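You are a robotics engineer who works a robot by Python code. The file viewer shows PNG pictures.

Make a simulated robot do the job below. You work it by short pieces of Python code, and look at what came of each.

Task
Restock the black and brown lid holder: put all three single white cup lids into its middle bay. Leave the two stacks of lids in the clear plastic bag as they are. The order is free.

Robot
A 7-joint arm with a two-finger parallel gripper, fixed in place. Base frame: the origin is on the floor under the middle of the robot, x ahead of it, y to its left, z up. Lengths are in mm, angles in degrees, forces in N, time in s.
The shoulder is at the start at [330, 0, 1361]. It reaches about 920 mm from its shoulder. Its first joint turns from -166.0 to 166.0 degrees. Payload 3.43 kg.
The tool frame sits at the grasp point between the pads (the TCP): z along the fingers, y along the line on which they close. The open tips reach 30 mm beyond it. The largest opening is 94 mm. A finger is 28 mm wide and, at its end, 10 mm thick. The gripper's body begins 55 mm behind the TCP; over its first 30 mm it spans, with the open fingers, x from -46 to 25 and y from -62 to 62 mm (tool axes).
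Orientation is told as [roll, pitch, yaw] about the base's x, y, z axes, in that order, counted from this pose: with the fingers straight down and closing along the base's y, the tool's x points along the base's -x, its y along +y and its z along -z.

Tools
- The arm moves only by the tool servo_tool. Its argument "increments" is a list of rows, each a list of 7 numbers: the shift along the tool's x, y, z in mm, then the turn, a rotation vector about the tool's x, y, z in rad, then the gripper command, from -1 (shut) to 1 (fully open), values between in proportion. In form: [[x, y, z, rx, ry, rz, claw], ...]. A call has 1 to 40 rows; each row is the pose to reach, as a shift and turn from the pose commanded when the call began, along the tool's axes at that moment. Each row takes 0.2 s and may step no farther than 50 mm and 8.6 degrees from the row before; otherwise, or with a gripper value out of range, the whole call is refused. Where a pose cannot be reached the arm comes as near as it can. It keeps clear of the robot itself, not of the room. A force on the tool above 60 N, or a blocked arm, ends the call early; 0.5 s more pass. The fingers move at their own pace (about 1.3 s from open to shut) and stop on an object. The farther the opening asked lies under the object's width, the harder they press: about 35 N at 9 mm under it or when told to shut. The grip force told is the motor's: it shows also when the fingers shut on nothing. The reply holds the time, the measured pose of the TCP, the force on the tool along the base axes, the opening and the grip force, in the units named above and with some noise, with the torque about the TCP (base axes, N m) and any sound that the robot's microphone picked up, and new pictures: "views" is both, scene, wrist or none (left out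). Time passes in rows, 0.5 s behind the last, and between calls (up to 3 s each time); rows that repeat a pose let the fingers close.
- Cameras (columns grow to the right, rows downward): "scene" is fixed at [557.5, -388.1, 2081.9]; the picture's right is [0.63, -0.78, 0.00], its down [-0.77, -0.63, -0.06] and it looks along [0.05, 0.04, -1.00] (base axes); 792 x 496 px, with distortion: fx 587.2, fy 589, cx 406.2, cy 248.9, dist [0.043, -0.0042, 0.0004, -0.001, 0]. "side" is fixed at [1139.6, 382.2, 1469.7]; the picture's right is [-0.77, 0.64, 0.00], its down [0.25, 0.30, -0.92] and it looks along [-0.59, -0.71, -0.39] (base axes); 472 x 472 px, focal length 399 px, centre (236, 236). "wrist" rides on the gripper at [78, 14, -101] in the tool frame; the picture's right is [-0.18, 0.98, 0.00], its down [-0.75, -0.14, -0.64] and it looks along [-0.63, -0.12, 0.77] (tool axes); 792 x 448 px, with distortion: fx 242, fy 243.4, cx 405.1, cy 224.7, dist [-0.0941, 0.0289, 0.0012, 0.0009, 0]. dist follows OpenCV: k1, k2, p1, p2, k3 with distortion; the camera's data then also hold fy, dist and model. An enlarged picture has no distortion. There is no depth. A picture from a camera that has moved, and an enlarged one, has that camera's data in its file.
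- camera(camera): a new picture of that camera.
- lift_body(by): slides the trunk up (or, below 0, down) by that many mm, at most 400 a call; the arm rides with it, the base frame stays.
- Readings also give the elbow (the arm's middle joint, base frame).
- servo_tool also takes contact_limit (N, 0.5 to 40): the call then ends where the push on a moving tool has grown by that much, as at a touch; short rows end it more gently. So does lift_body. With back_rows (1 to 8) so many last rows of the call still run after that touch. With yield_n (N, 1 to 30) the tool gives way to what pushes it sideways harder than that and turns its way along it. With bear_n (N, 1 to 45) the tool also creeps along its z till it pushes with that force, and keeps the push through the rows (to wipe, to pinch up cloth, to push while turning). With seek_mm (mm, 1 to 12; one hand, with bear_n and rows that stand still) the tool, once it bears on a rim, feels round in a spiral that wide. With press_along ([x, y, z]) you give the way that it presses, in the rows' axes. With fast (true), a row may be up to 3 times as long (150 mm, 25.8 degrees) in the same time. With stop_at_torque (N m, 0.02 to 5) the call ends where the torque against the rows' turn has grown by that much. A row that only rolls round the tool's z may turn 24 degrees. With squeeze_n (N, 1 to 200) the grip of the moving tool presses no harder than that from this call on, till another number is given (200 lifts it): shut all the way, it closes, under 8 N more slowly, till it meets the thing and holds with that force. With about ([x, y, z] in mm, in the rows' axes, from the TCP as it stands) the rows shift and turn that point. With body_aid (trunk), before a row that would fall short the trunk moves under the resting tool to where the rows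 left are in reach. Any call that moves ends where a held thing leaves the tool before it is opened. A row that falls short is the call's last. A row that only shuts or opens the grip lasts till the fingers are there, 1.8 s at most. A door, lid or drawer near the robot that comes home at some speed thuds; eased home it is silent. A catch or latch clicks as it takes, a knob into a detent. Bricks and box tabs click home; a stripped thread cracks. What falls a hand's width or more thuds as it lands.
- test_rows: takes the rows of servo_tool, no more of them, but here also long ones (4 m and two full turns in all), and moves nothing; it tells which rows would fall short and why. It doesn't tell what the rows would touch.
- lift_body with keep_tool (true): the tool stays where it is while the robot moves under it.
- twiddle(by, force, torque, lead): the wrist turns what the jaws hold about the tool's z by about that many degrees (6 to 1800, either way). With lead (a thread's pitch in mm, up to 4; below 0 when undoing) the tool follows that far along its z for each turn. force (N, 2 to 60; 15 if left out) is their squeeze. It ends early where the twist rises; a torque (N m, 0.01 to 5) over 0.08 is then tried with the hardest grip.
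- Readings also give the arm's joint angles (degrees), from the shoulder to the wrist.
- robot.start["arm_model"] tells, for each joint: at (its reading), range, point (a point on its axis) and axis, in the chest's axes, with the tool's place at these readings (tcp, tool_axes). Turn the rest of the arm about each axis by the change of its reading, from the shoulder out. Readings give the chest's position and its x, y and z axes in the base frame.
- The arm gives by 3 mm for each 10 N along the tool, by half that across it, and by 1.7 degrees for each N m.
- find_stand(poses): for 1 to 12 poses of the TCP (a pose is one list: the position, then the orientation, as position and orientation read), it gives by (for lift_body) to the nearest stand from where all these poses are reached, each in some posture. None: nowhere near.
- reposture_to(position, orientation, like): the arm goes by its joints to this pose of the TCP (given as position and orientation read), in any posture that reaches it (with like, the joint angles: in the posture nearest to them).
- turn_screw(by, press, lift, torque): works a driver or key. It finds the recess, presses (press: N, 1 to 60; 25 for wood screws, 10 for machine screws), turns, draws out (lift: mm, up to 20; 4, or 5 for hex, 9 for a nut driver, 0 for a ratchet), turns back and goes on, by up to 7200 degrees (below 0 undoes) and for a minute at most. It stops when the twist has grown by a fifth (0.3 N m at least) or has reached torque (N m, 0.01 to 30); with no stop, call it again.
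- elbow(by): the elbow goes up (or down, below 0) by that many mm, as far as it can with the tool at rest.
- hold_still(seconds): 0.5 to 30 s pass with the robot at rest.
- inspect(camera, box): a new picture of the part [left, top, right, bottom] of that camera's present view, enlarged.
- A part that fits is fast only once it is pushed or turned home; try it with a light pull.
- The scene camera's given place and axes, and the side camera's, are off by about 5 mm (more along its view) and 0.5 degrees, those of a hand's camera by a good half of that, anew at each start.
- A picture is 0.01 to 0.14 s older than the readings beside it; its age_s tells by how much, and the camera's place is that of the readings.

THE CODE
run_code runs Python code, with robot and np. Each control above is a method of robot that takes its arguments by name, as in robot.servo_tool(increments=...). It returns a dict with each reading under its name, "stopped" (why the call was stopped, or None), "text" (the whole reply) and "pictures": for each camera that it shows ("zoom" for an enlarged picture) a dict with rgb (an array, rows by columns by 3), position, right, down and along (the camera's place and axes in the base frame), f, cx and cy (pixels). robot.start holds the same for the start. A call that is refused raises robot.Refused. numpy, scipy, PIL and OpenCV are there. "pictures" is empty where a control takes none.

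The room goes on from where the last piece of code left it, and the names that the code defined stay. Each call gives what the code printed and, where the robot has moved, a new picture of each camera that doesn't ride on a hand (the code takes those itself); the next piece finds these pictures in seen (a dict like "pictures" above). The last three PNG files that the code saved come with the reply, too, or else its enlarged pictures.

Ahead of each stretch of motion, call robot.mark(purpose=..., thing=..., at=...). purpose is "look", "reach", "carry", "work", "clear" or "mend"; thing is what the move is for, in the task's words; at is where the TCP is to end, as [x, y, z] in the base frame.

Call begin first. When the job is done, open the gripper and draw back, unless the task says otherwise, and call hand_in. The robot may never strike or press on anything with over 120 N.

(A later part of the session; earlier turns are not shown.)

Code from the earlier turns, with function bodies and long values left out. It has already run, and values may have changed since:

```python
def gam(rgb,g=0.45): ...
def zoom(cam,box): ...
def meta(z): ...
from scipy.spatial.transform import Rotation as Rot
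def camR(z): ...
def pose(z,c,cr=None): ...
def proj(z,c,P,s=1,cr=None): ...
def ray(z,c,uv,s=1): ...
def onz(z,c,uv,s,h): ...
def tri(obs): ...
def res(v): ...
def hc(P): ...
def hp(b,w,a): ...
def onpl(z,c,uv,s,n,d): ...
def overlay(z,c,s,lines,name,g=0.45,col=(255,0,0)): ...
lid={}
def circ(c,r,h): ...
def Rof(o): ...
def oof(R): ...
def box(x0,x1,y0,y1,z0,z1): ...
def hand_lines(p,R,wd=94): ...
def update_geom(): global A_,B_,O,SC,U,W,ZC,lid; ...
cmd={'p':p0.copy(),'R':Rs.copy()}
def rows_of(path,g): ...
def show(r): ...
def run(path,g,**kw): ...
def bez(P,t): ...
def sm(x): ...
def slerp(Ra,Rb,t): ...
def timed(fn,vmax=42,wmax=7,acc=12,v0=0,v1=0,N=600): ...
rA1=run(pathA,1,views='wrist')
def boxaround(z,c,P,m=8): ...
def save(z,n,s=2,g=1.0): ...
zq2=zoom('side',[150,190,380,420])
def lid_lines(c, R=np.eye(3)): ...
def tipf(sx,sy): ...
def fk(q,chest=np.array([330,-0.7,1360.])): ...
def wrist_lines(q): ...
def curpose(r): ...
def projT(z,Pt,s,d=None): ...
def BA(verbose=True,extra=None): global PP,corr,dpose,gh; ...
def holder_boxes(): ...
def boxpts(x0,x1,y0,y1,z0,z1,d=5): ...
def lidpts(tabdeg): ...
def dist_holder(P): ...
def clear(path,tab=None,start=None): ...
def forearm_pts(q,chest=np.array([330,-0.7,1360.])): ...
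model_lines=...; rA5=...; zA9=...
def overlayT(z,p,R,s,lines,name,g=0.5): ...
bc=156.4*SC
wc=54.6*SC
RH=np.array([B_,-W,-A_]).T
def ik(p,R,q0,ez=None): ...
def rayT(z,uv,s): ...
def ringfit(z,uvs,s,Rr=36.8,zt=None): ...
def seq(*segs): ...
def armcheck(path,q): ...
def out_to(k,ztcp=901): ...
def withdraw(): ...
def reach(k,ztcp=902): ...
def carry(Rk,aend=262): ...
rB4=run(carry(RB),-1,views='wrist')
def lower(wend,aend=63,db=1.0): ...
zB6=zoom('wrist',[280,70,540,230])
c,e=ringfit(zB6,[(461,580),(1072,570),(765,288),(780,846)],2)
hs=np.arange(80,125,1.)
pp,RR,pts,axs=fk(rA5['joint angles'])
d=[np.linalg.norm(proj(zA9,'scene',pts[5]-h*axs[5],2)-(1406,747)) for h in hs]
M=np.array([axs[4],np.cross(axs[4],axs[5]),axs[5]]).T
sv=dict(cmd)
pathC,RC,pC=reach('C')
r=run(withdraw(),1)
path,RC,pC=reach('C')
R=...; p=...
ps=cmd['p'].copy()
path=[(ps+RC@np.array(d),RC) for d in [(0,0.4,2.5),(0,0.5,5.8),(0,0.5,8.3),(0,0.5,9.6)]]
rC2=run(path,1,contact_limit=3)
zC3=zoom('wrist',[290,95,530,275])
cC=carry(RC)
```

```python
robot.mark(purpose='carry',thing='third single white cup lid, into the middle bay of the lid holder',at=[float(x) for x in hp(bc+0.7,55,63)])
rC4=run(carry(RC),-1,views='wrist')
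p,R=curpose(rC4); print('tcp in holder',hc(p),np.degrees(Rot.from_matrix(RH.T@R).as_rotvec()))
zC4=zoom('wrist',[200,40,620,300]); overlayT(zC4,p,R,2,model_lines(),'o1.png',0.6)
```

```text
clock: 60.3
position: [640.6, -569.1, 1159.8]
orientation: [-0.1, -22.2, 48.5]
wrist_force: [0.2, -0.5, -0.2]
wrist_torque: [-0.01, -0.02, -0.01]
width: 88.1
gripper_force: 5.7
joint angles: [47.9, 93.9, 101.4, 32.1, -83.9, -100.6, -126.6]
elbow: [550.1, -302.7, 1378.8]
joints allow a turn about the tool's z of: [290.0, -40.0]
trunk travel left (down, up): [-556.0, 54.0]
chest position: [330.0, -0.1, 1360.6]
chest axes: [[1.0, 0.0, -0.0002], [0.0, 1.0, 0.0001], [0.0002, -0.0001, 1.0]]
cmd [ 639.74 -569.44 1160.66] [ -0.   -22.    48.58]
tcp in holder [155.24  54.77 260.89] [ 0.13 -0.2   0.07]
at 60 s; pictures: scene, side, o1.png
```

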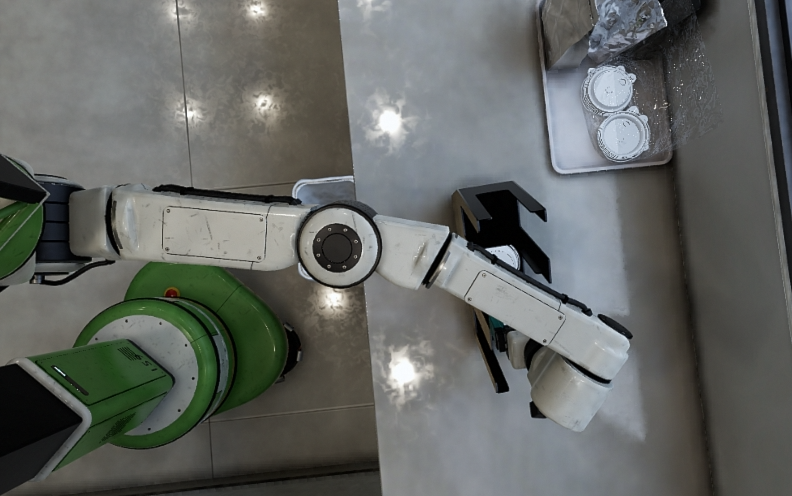

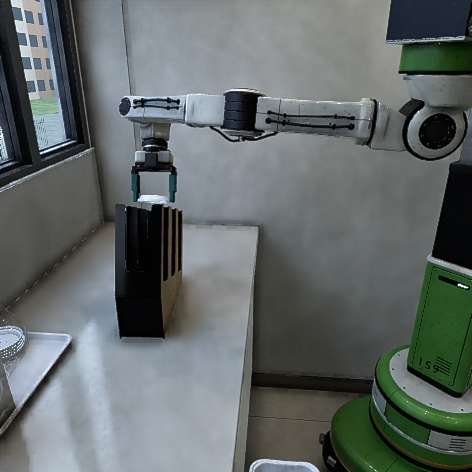

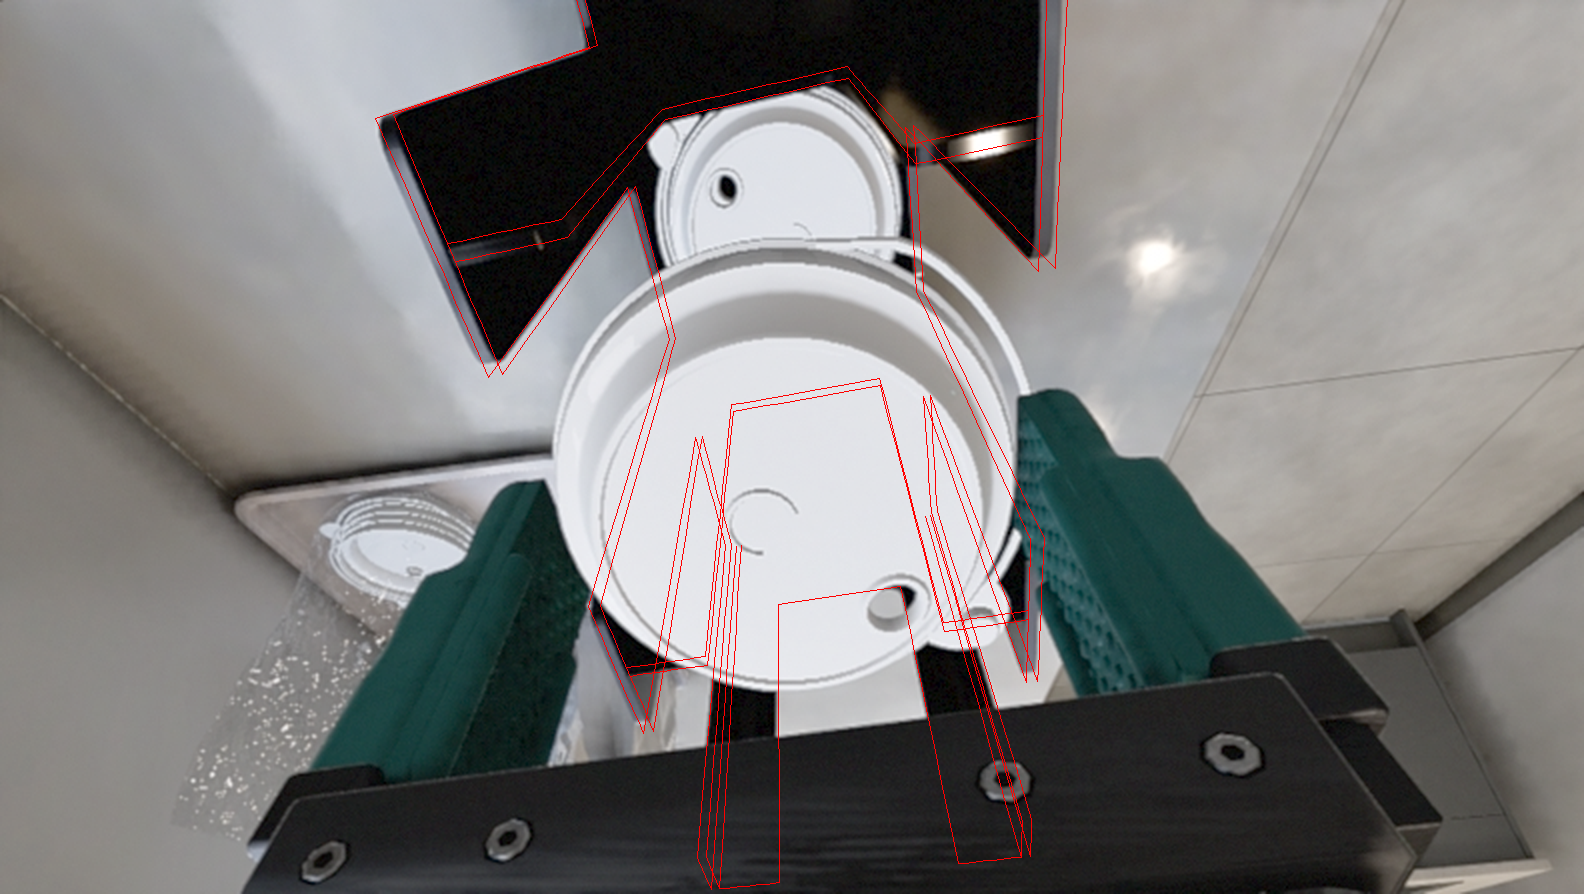

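```python
rC5=lower(55.2,63,0.6)
p,R=curpose(rC5); zC5=zoom('wrist',[200,40,620,300]); overlayT(zC5,p,R,2,model_lines(),'o1.png',0.7)
```

```text
clock: 63.4
position: [677.7, -525.4, 1011.8]
orientation: [-0.1, -22.2, 48.5]
wrist_force: [-0.1, 0.2, -0.4]
wrist_torque: [0.02, 0.0, -0.01]
width: 88.1
gripper_force: 4.9
joint angles: [42.0, 83.2, 108.2, 35.4, -83.0, -87.2, -128.4]
elbow: [577.7, -273.1, 1304.1]
joints allow a turn about the tool's z of: [300.0, -40.0]
trunk travel left (down, up): [-556.0, 54.0]
chest position: [330.0, -0.1, 1360.3]
chest axes: [[1.0, 0.0, -0.0002], [0.0, 1.0, 0.0001], [0.0002, -0.0001, 1.0]]
cmd [ 679.42 -524.89 1012.2 ] [  0.   -22.    48.58]
tcp in holder [157.54  53.68 102.2 ]
forearm 15.004285863426219
clock: 65.8
position: [690.3, -515.1, 974.6]
orientation: [-0.1, -22.2, 48.5]
wrist_force: [-0.3, 0.5, -0.3]
wrist_torque: [-0.04, 0.0, -0.02]
width: 88.1
gripper_force: 4.9
joint angles: [42.0, 79.6, 107.9, 31.8, -81.0, -84.2, -126.3]
elbow: [575.6, -271.8, 1284.5]
joints allow a turn about the tool's z of: [290.0, -40.0]
trunk travel left (down, up): [-556.0, 54.0]
chest position: [330.0, 0.0, 1360.3]
chest axes: [[1.0, 0.0, -0.0002], [0.0, 1.0, 0.0001], [0.0002, -0.0001, 1.0]]
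cmd [ 689.33 -514.52  975.93] [  0.   -22.    48.58]
tcp in holder [156.59  56.31  61.69]
at 66 s; pictures: scene, side, o1.png
```

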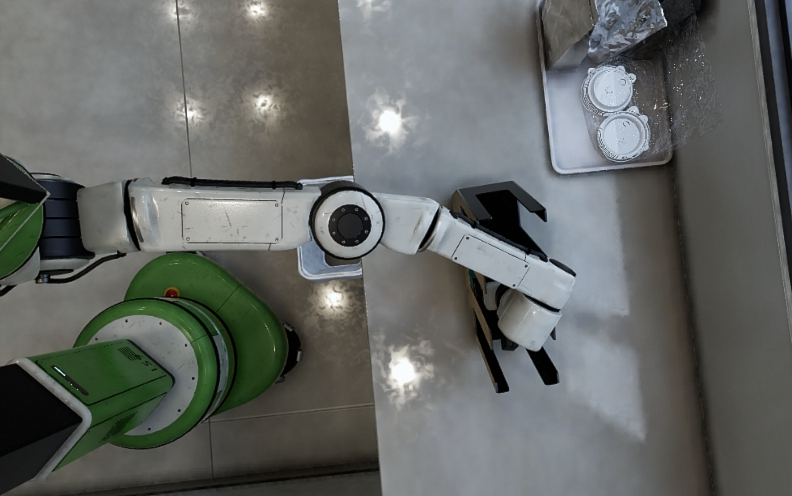

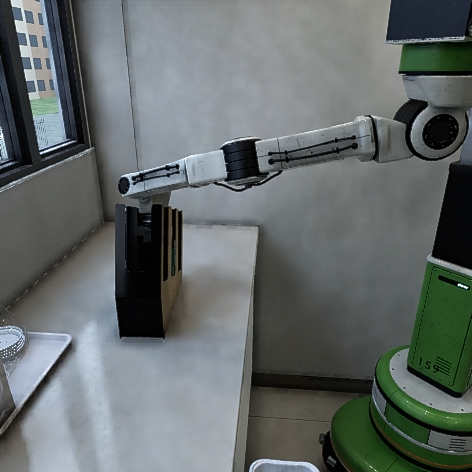

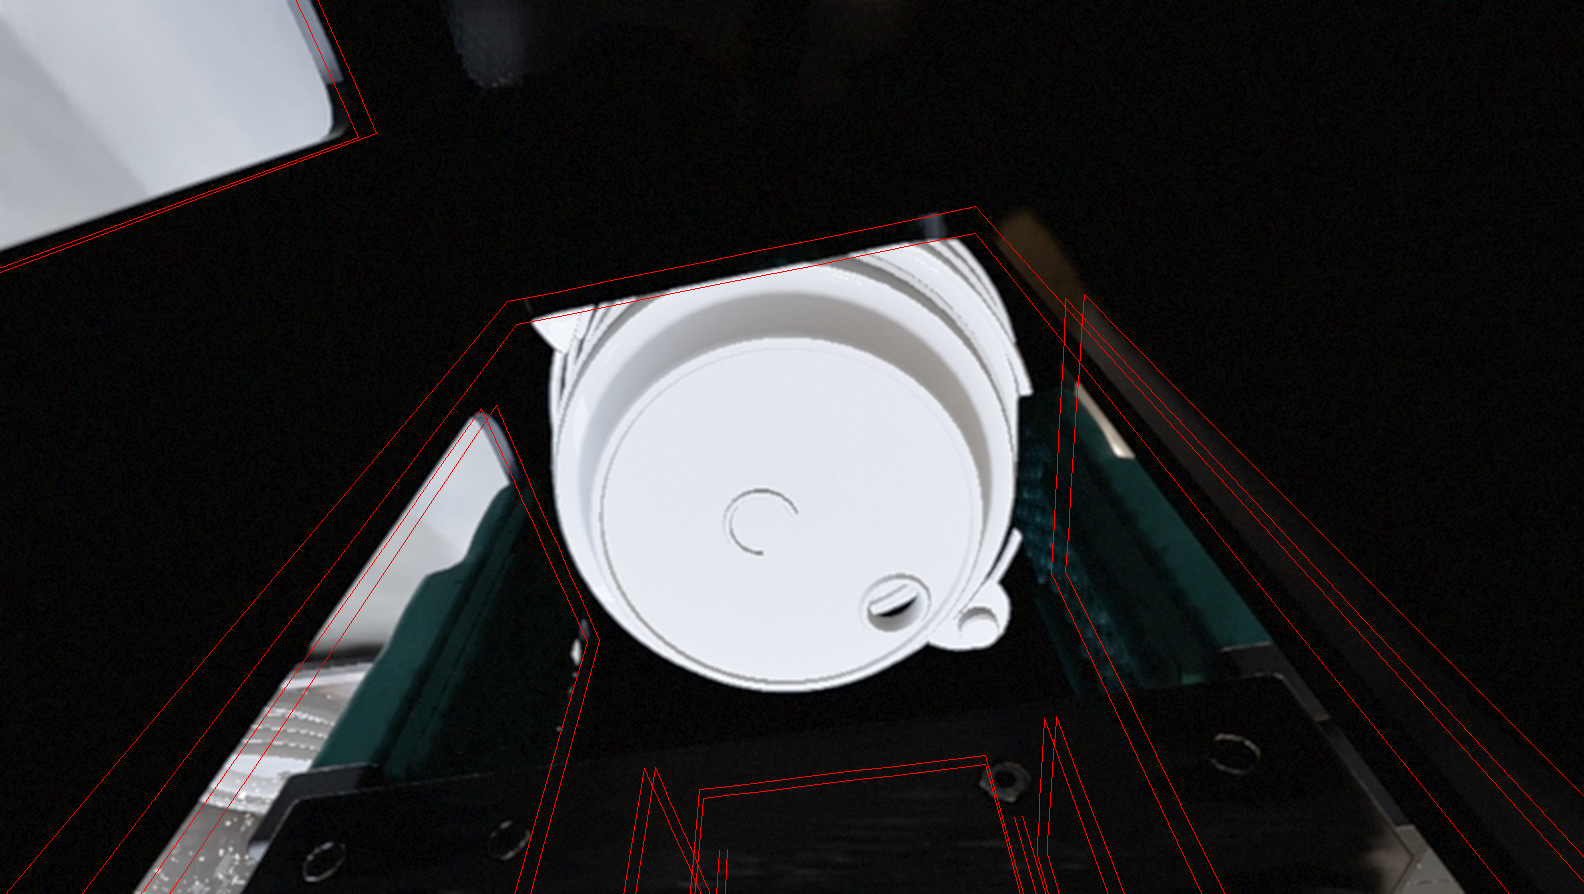

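```python
pEnd=np.array([560.,-400.,1270.])
robot.mark(purpose='clear',thing='third single white cup lid in the middle bay',at=[float(x) for x in pEnd])
rC6=run([(cmd['p'],RH)],1,views='wrist')
p,R=curpose(rC6); print('tcp in holder',hc(p))
zC6=zoom('wrist',[280,85,540,245]); save(zC6,'o1.png',2,1.0)
```

```text
clock: 66.7
position: [690.5, -515.3, 975.1]
orientation: [-0.1, -22.2, 48.5]
wrist_force: [0.0, 0.7, 0.4]
mean force: [0.02, -0.02, -0.28]
wrist_torque: [0.0, 0.03, 0.04]
width: 94.0
gripper_force: 0.0
joint angles: [42.0, 79.6, 107.9, 31.7, -81.0, -84.3, -126.2]
elbow: [576.5, -268.9, 1287.0]
joints allow a turn about the tool's z of: [290.0, -40.0]
trunk travel left (down, up): [-556.0, 54.0]
chest position: [330.0, -0.1, 1360.3]
chest axes: [[1.0, 0.0, -0.0002], [0.0, 1.0, 0.0001], [0.0002, -0.0001, 1.0]]
cmd [ 689.33 -514.52  975.93] [  0.   -22.    48.58]
tcp in holder [156.42  56.6   62.16]
at 67 s; pictures: scene, side, o1.png
```

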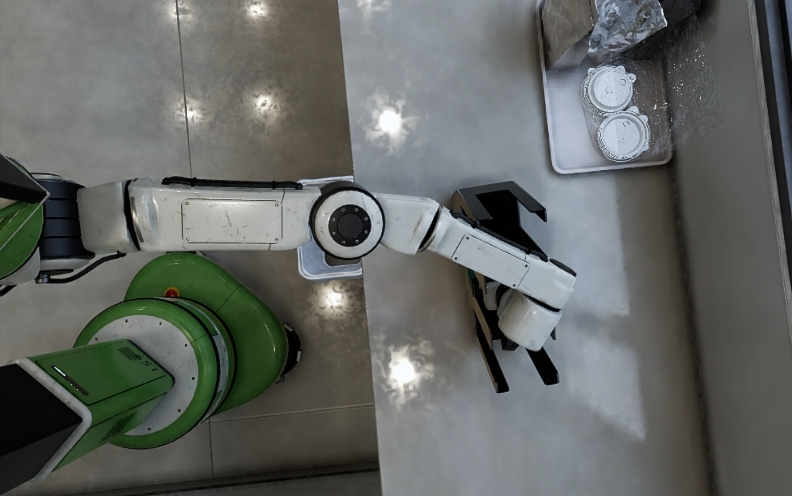

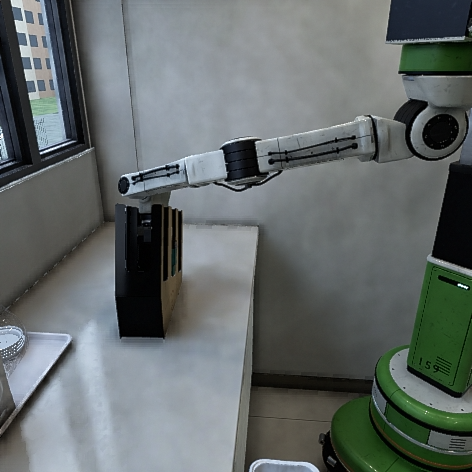

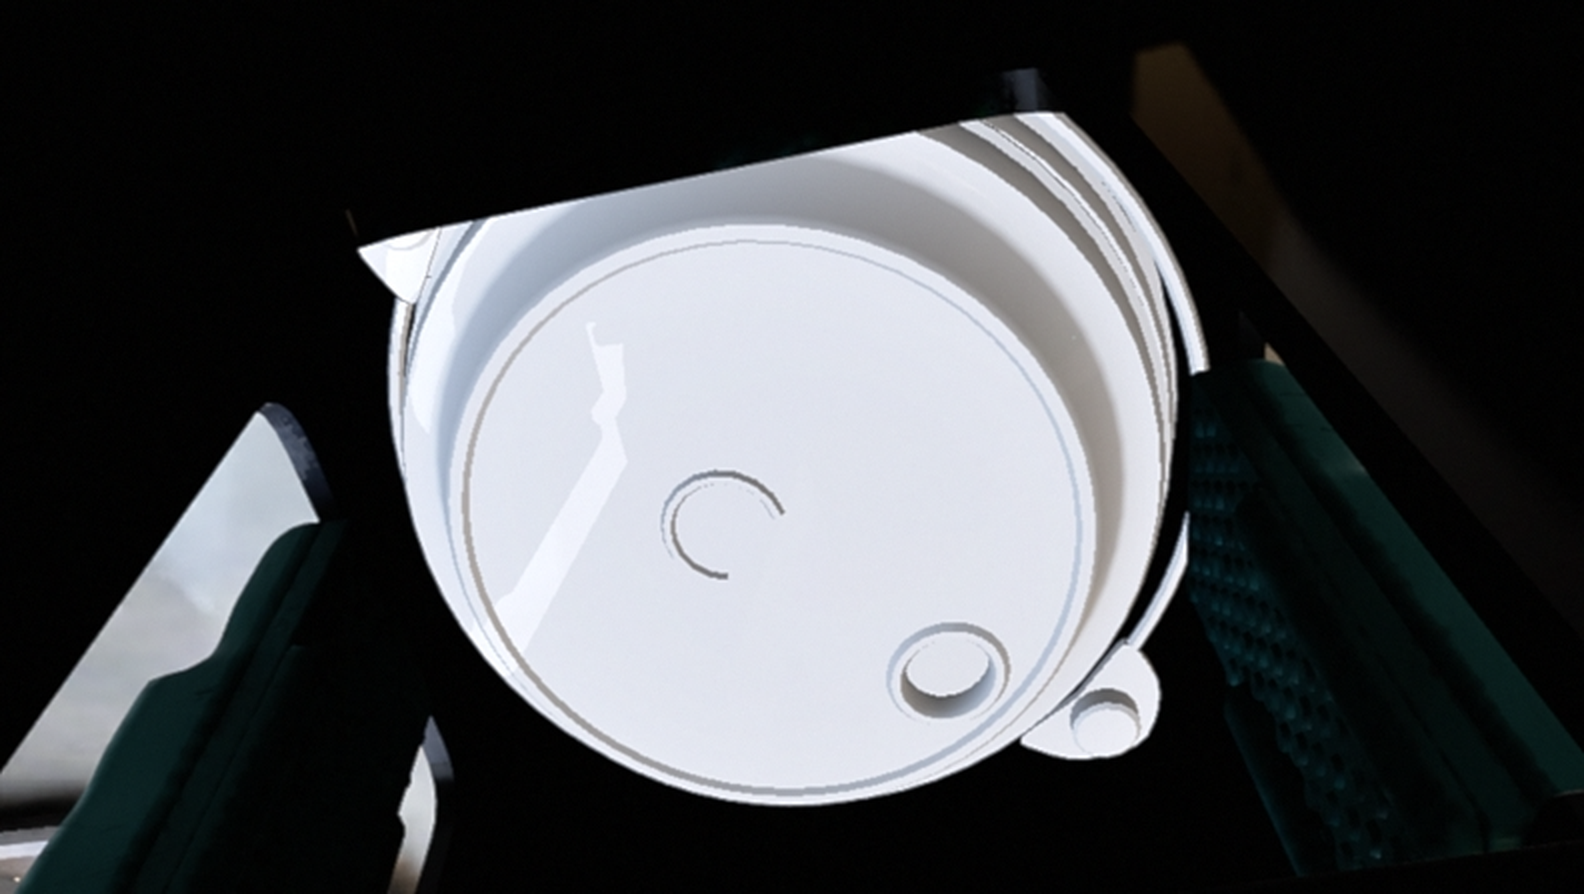

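```python
c,e=ringfit(zC6,[(449,510),(1096,530),(760,223),(790,803)],2); print(c,e,'top in holder',hc(p+R@c))
pEnd=np.array([490.,-380.,1245.]); REnd=Rof([0,0,48.6])
ps=cmd['p'].copy(); top=hp(bc,wc,262)
p1=timed(lambda t:(bez([ps,hp(bc,wc,100),hp(bc,wc,150),top],t),RH),vmax=19,acc=6,v1=19)
p2=timed(lambda t:(bez([top,hp(bc,wc-5,345),pEnd],t),slerp(RH,REnd,sm((t-0.1)/0.9))),vmax=36,acc=8,v0=19)
tx=robot.test_rows(increments=rows_of(p1+p2,1))['text']; print(tx,clear(p1),clear(p2))
if tx.startswith('every'):
    robot.mark(purpose='clear',thing='lid holder with the three lids',at=[float(x) for x in pEnd])
    rE=run(p1+p2,1,views='wrist')
    zE=zoom('scene',[430,225,562,308]); save(zE,'o1.png',2,0.9)
    zE2=zoom('scene',[420,160,600,410]); overlay(zE2,'scene',2,model_lines(),'o2.png',0.7)
    save(rE['pictures']['wrist'],'o3.png',2)
```

```text
[ 2.21 -0.36 25.05] [-0.15 -0.15  0.17  0.13] top in holder [158.54  57.01  37.11]
every row is in reach {'fing': 7.6, 'body': 4.4, 'motor': 13.3, 'cam': 12.0, 'neck': 13.6} {'fing': 38.0, 'body': 120.4, 'motor': 123.6, 'cam': 158.4, 'neck': 171.2}
clock: 71.7
position: [489.8, -378.5, 1246.4]
orientation: [-0.3, 0.1, 48.6]
wrist_force: [0.6, 0.7, -0.1]
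wrist_torque: [-0.02, -0.01, 0.0]
width: 94.0
gripper_force: 0.1
joint angles: [11.4, 100.8, 84.7, 108.1, -101.7, -91.5, -168.8]
elbow: [678.2, -109.3, 1434.4]
joints allow a turn about the tool's z of: [340.0, 0.0]
trunk travel left (down, up): [-556.0, 54.0]
chest position: [330.0, 0.1, 1360.3]
chest axes: [[1.0, 0.0, -0.0002], [0.0, 1.0, 0.0], [0.0002, 0.0, 1.0]]
cmd [ 490. -380. 1245.] [ 0.   0.  48.6]
at 72 s; pictures: scene, side, o1.png, o2.png, o3.png
```

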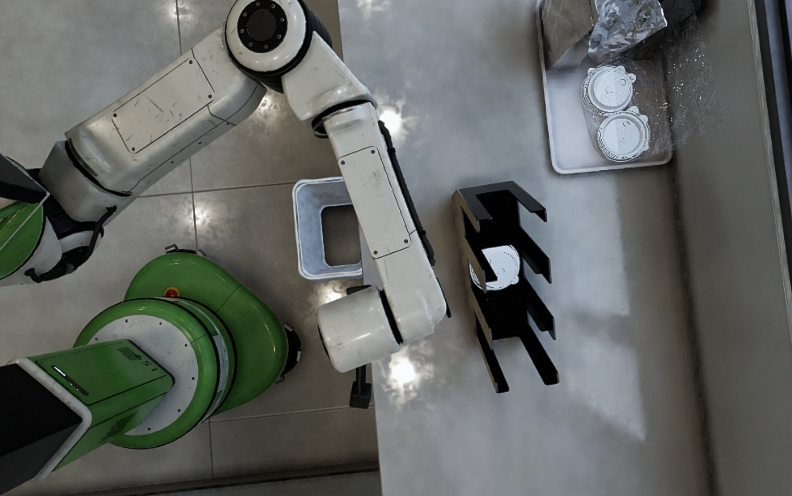

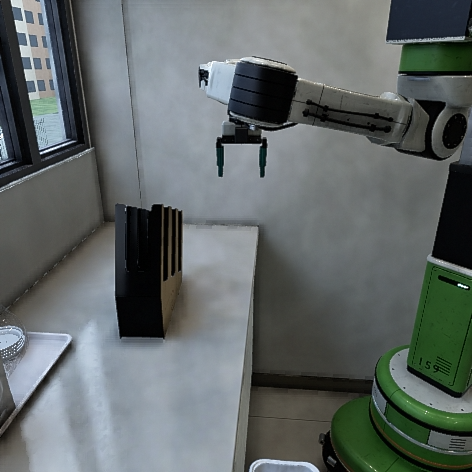

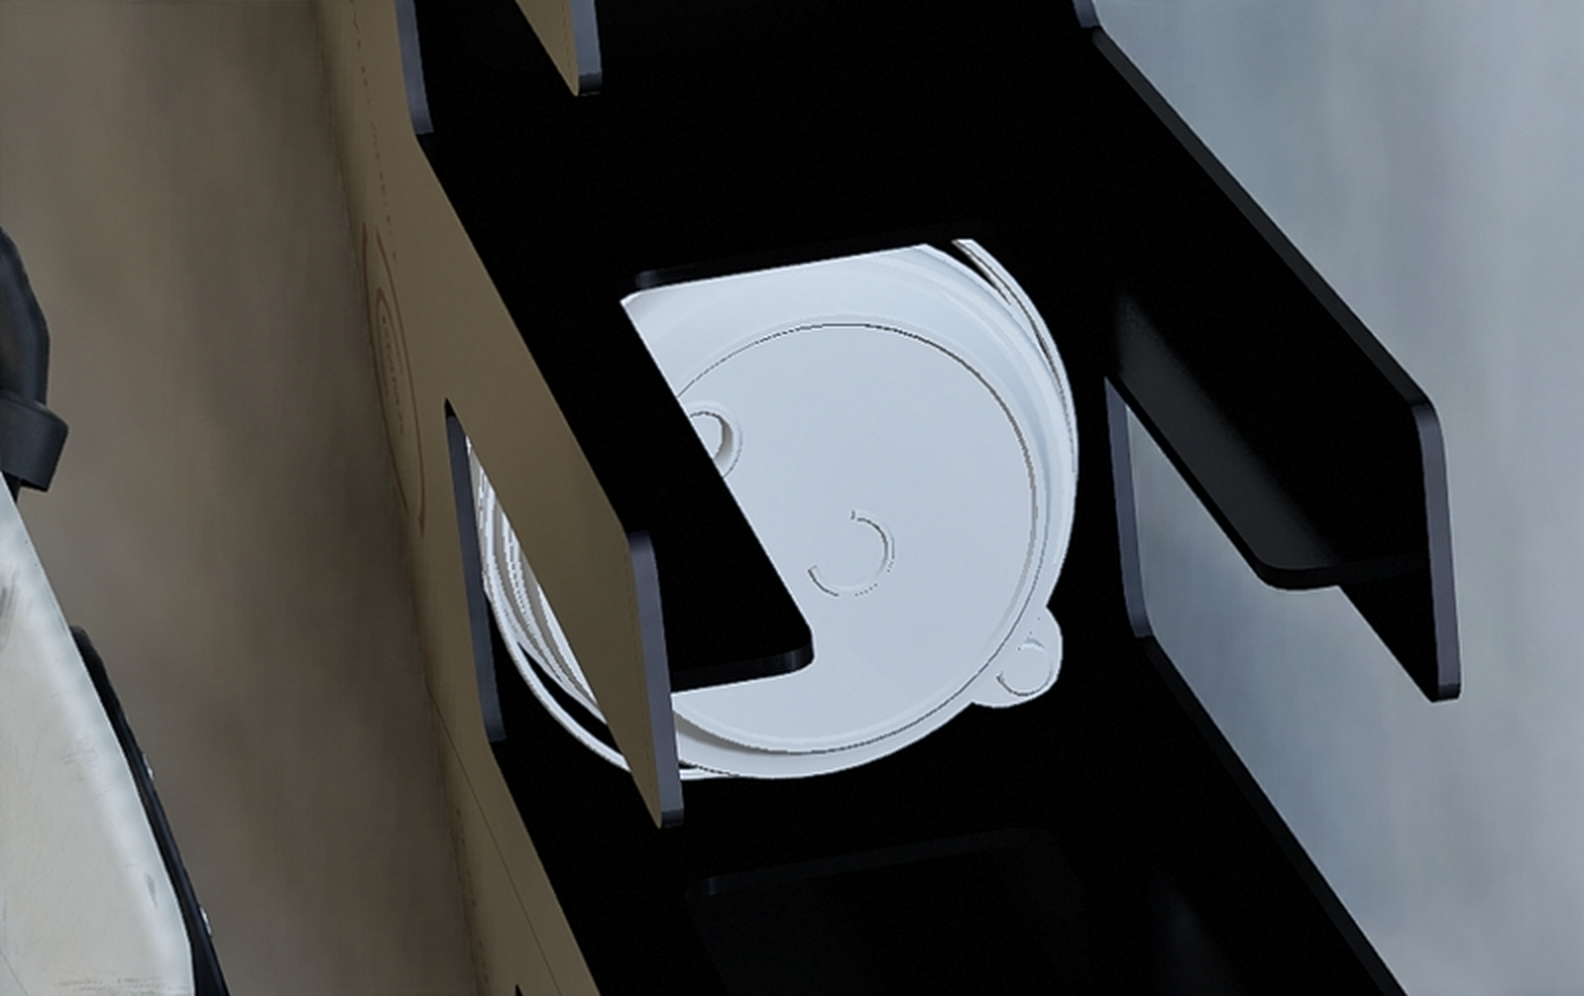

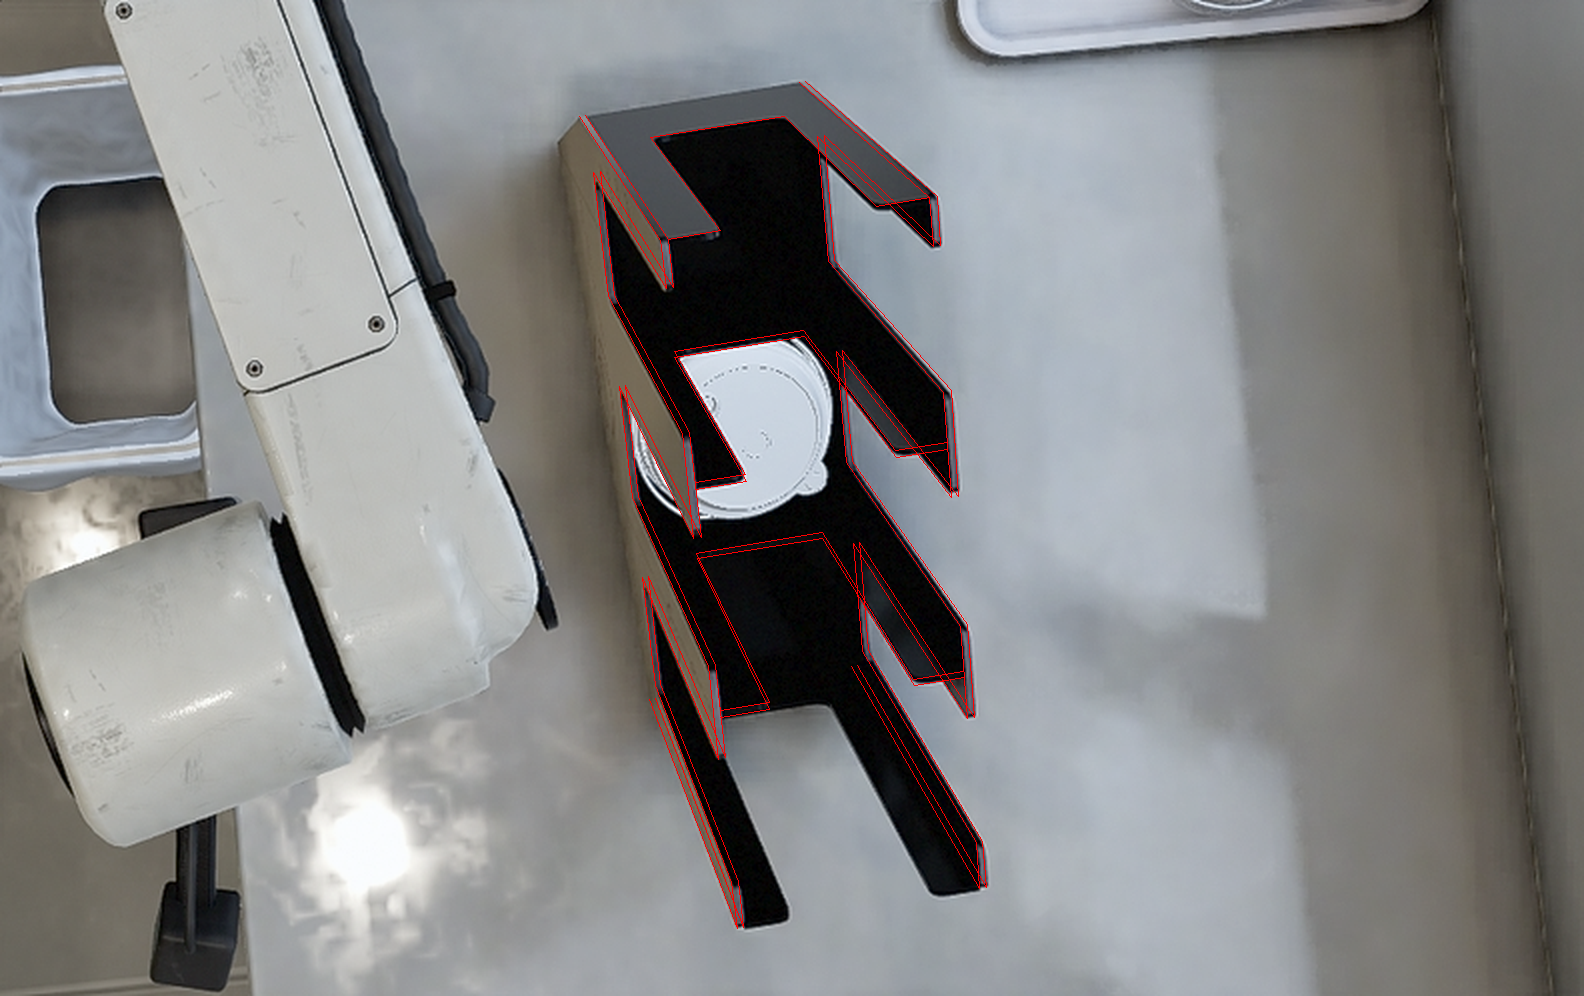

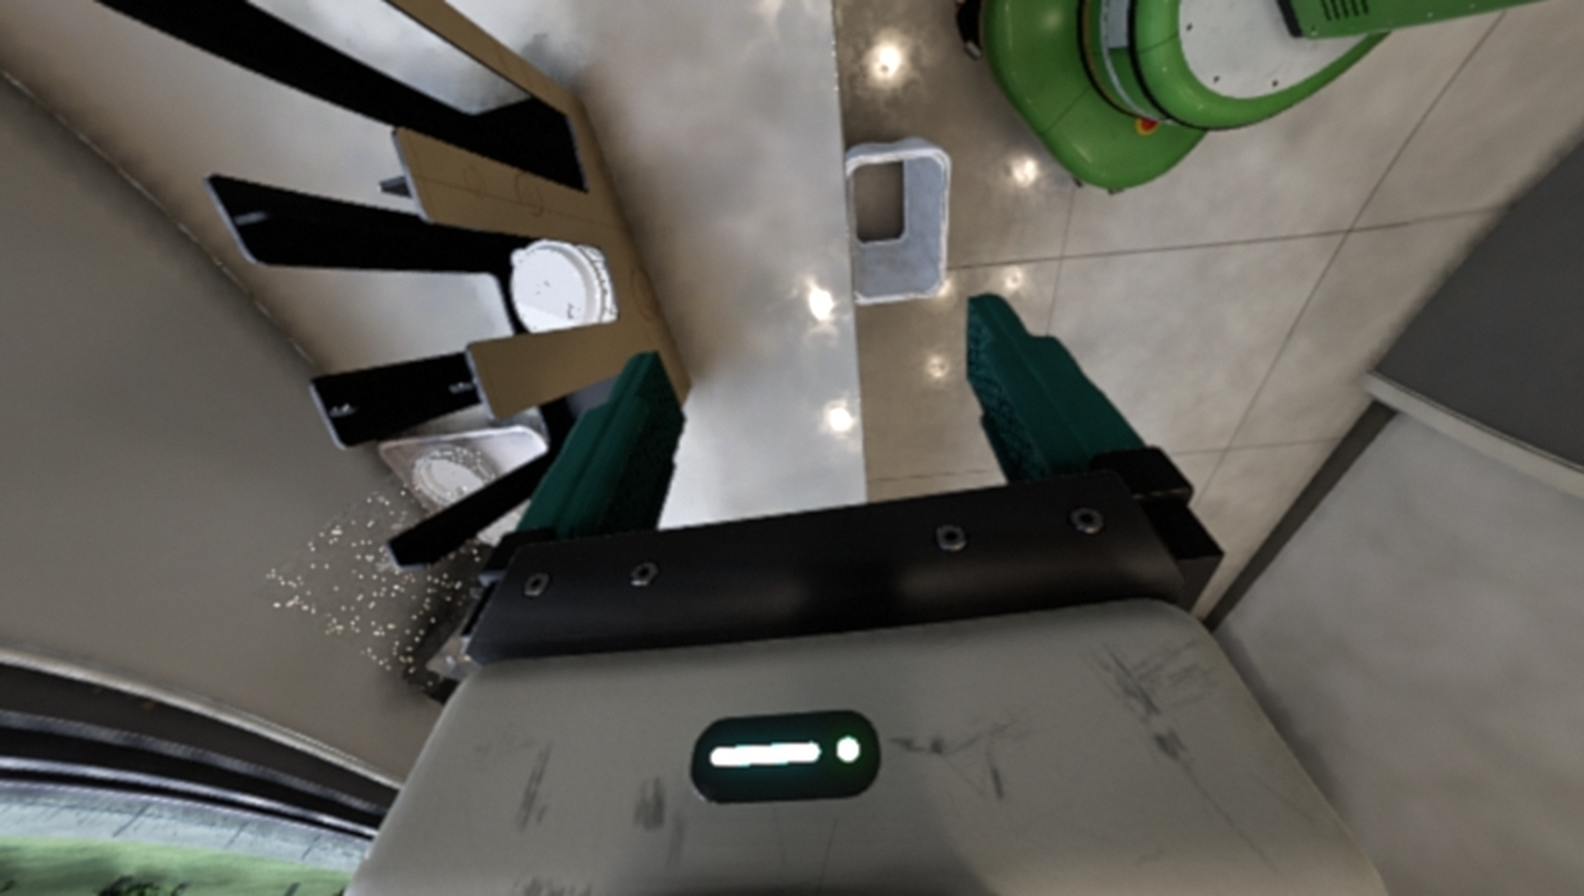

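Request:
hand_in()

```text
Handed in.
```

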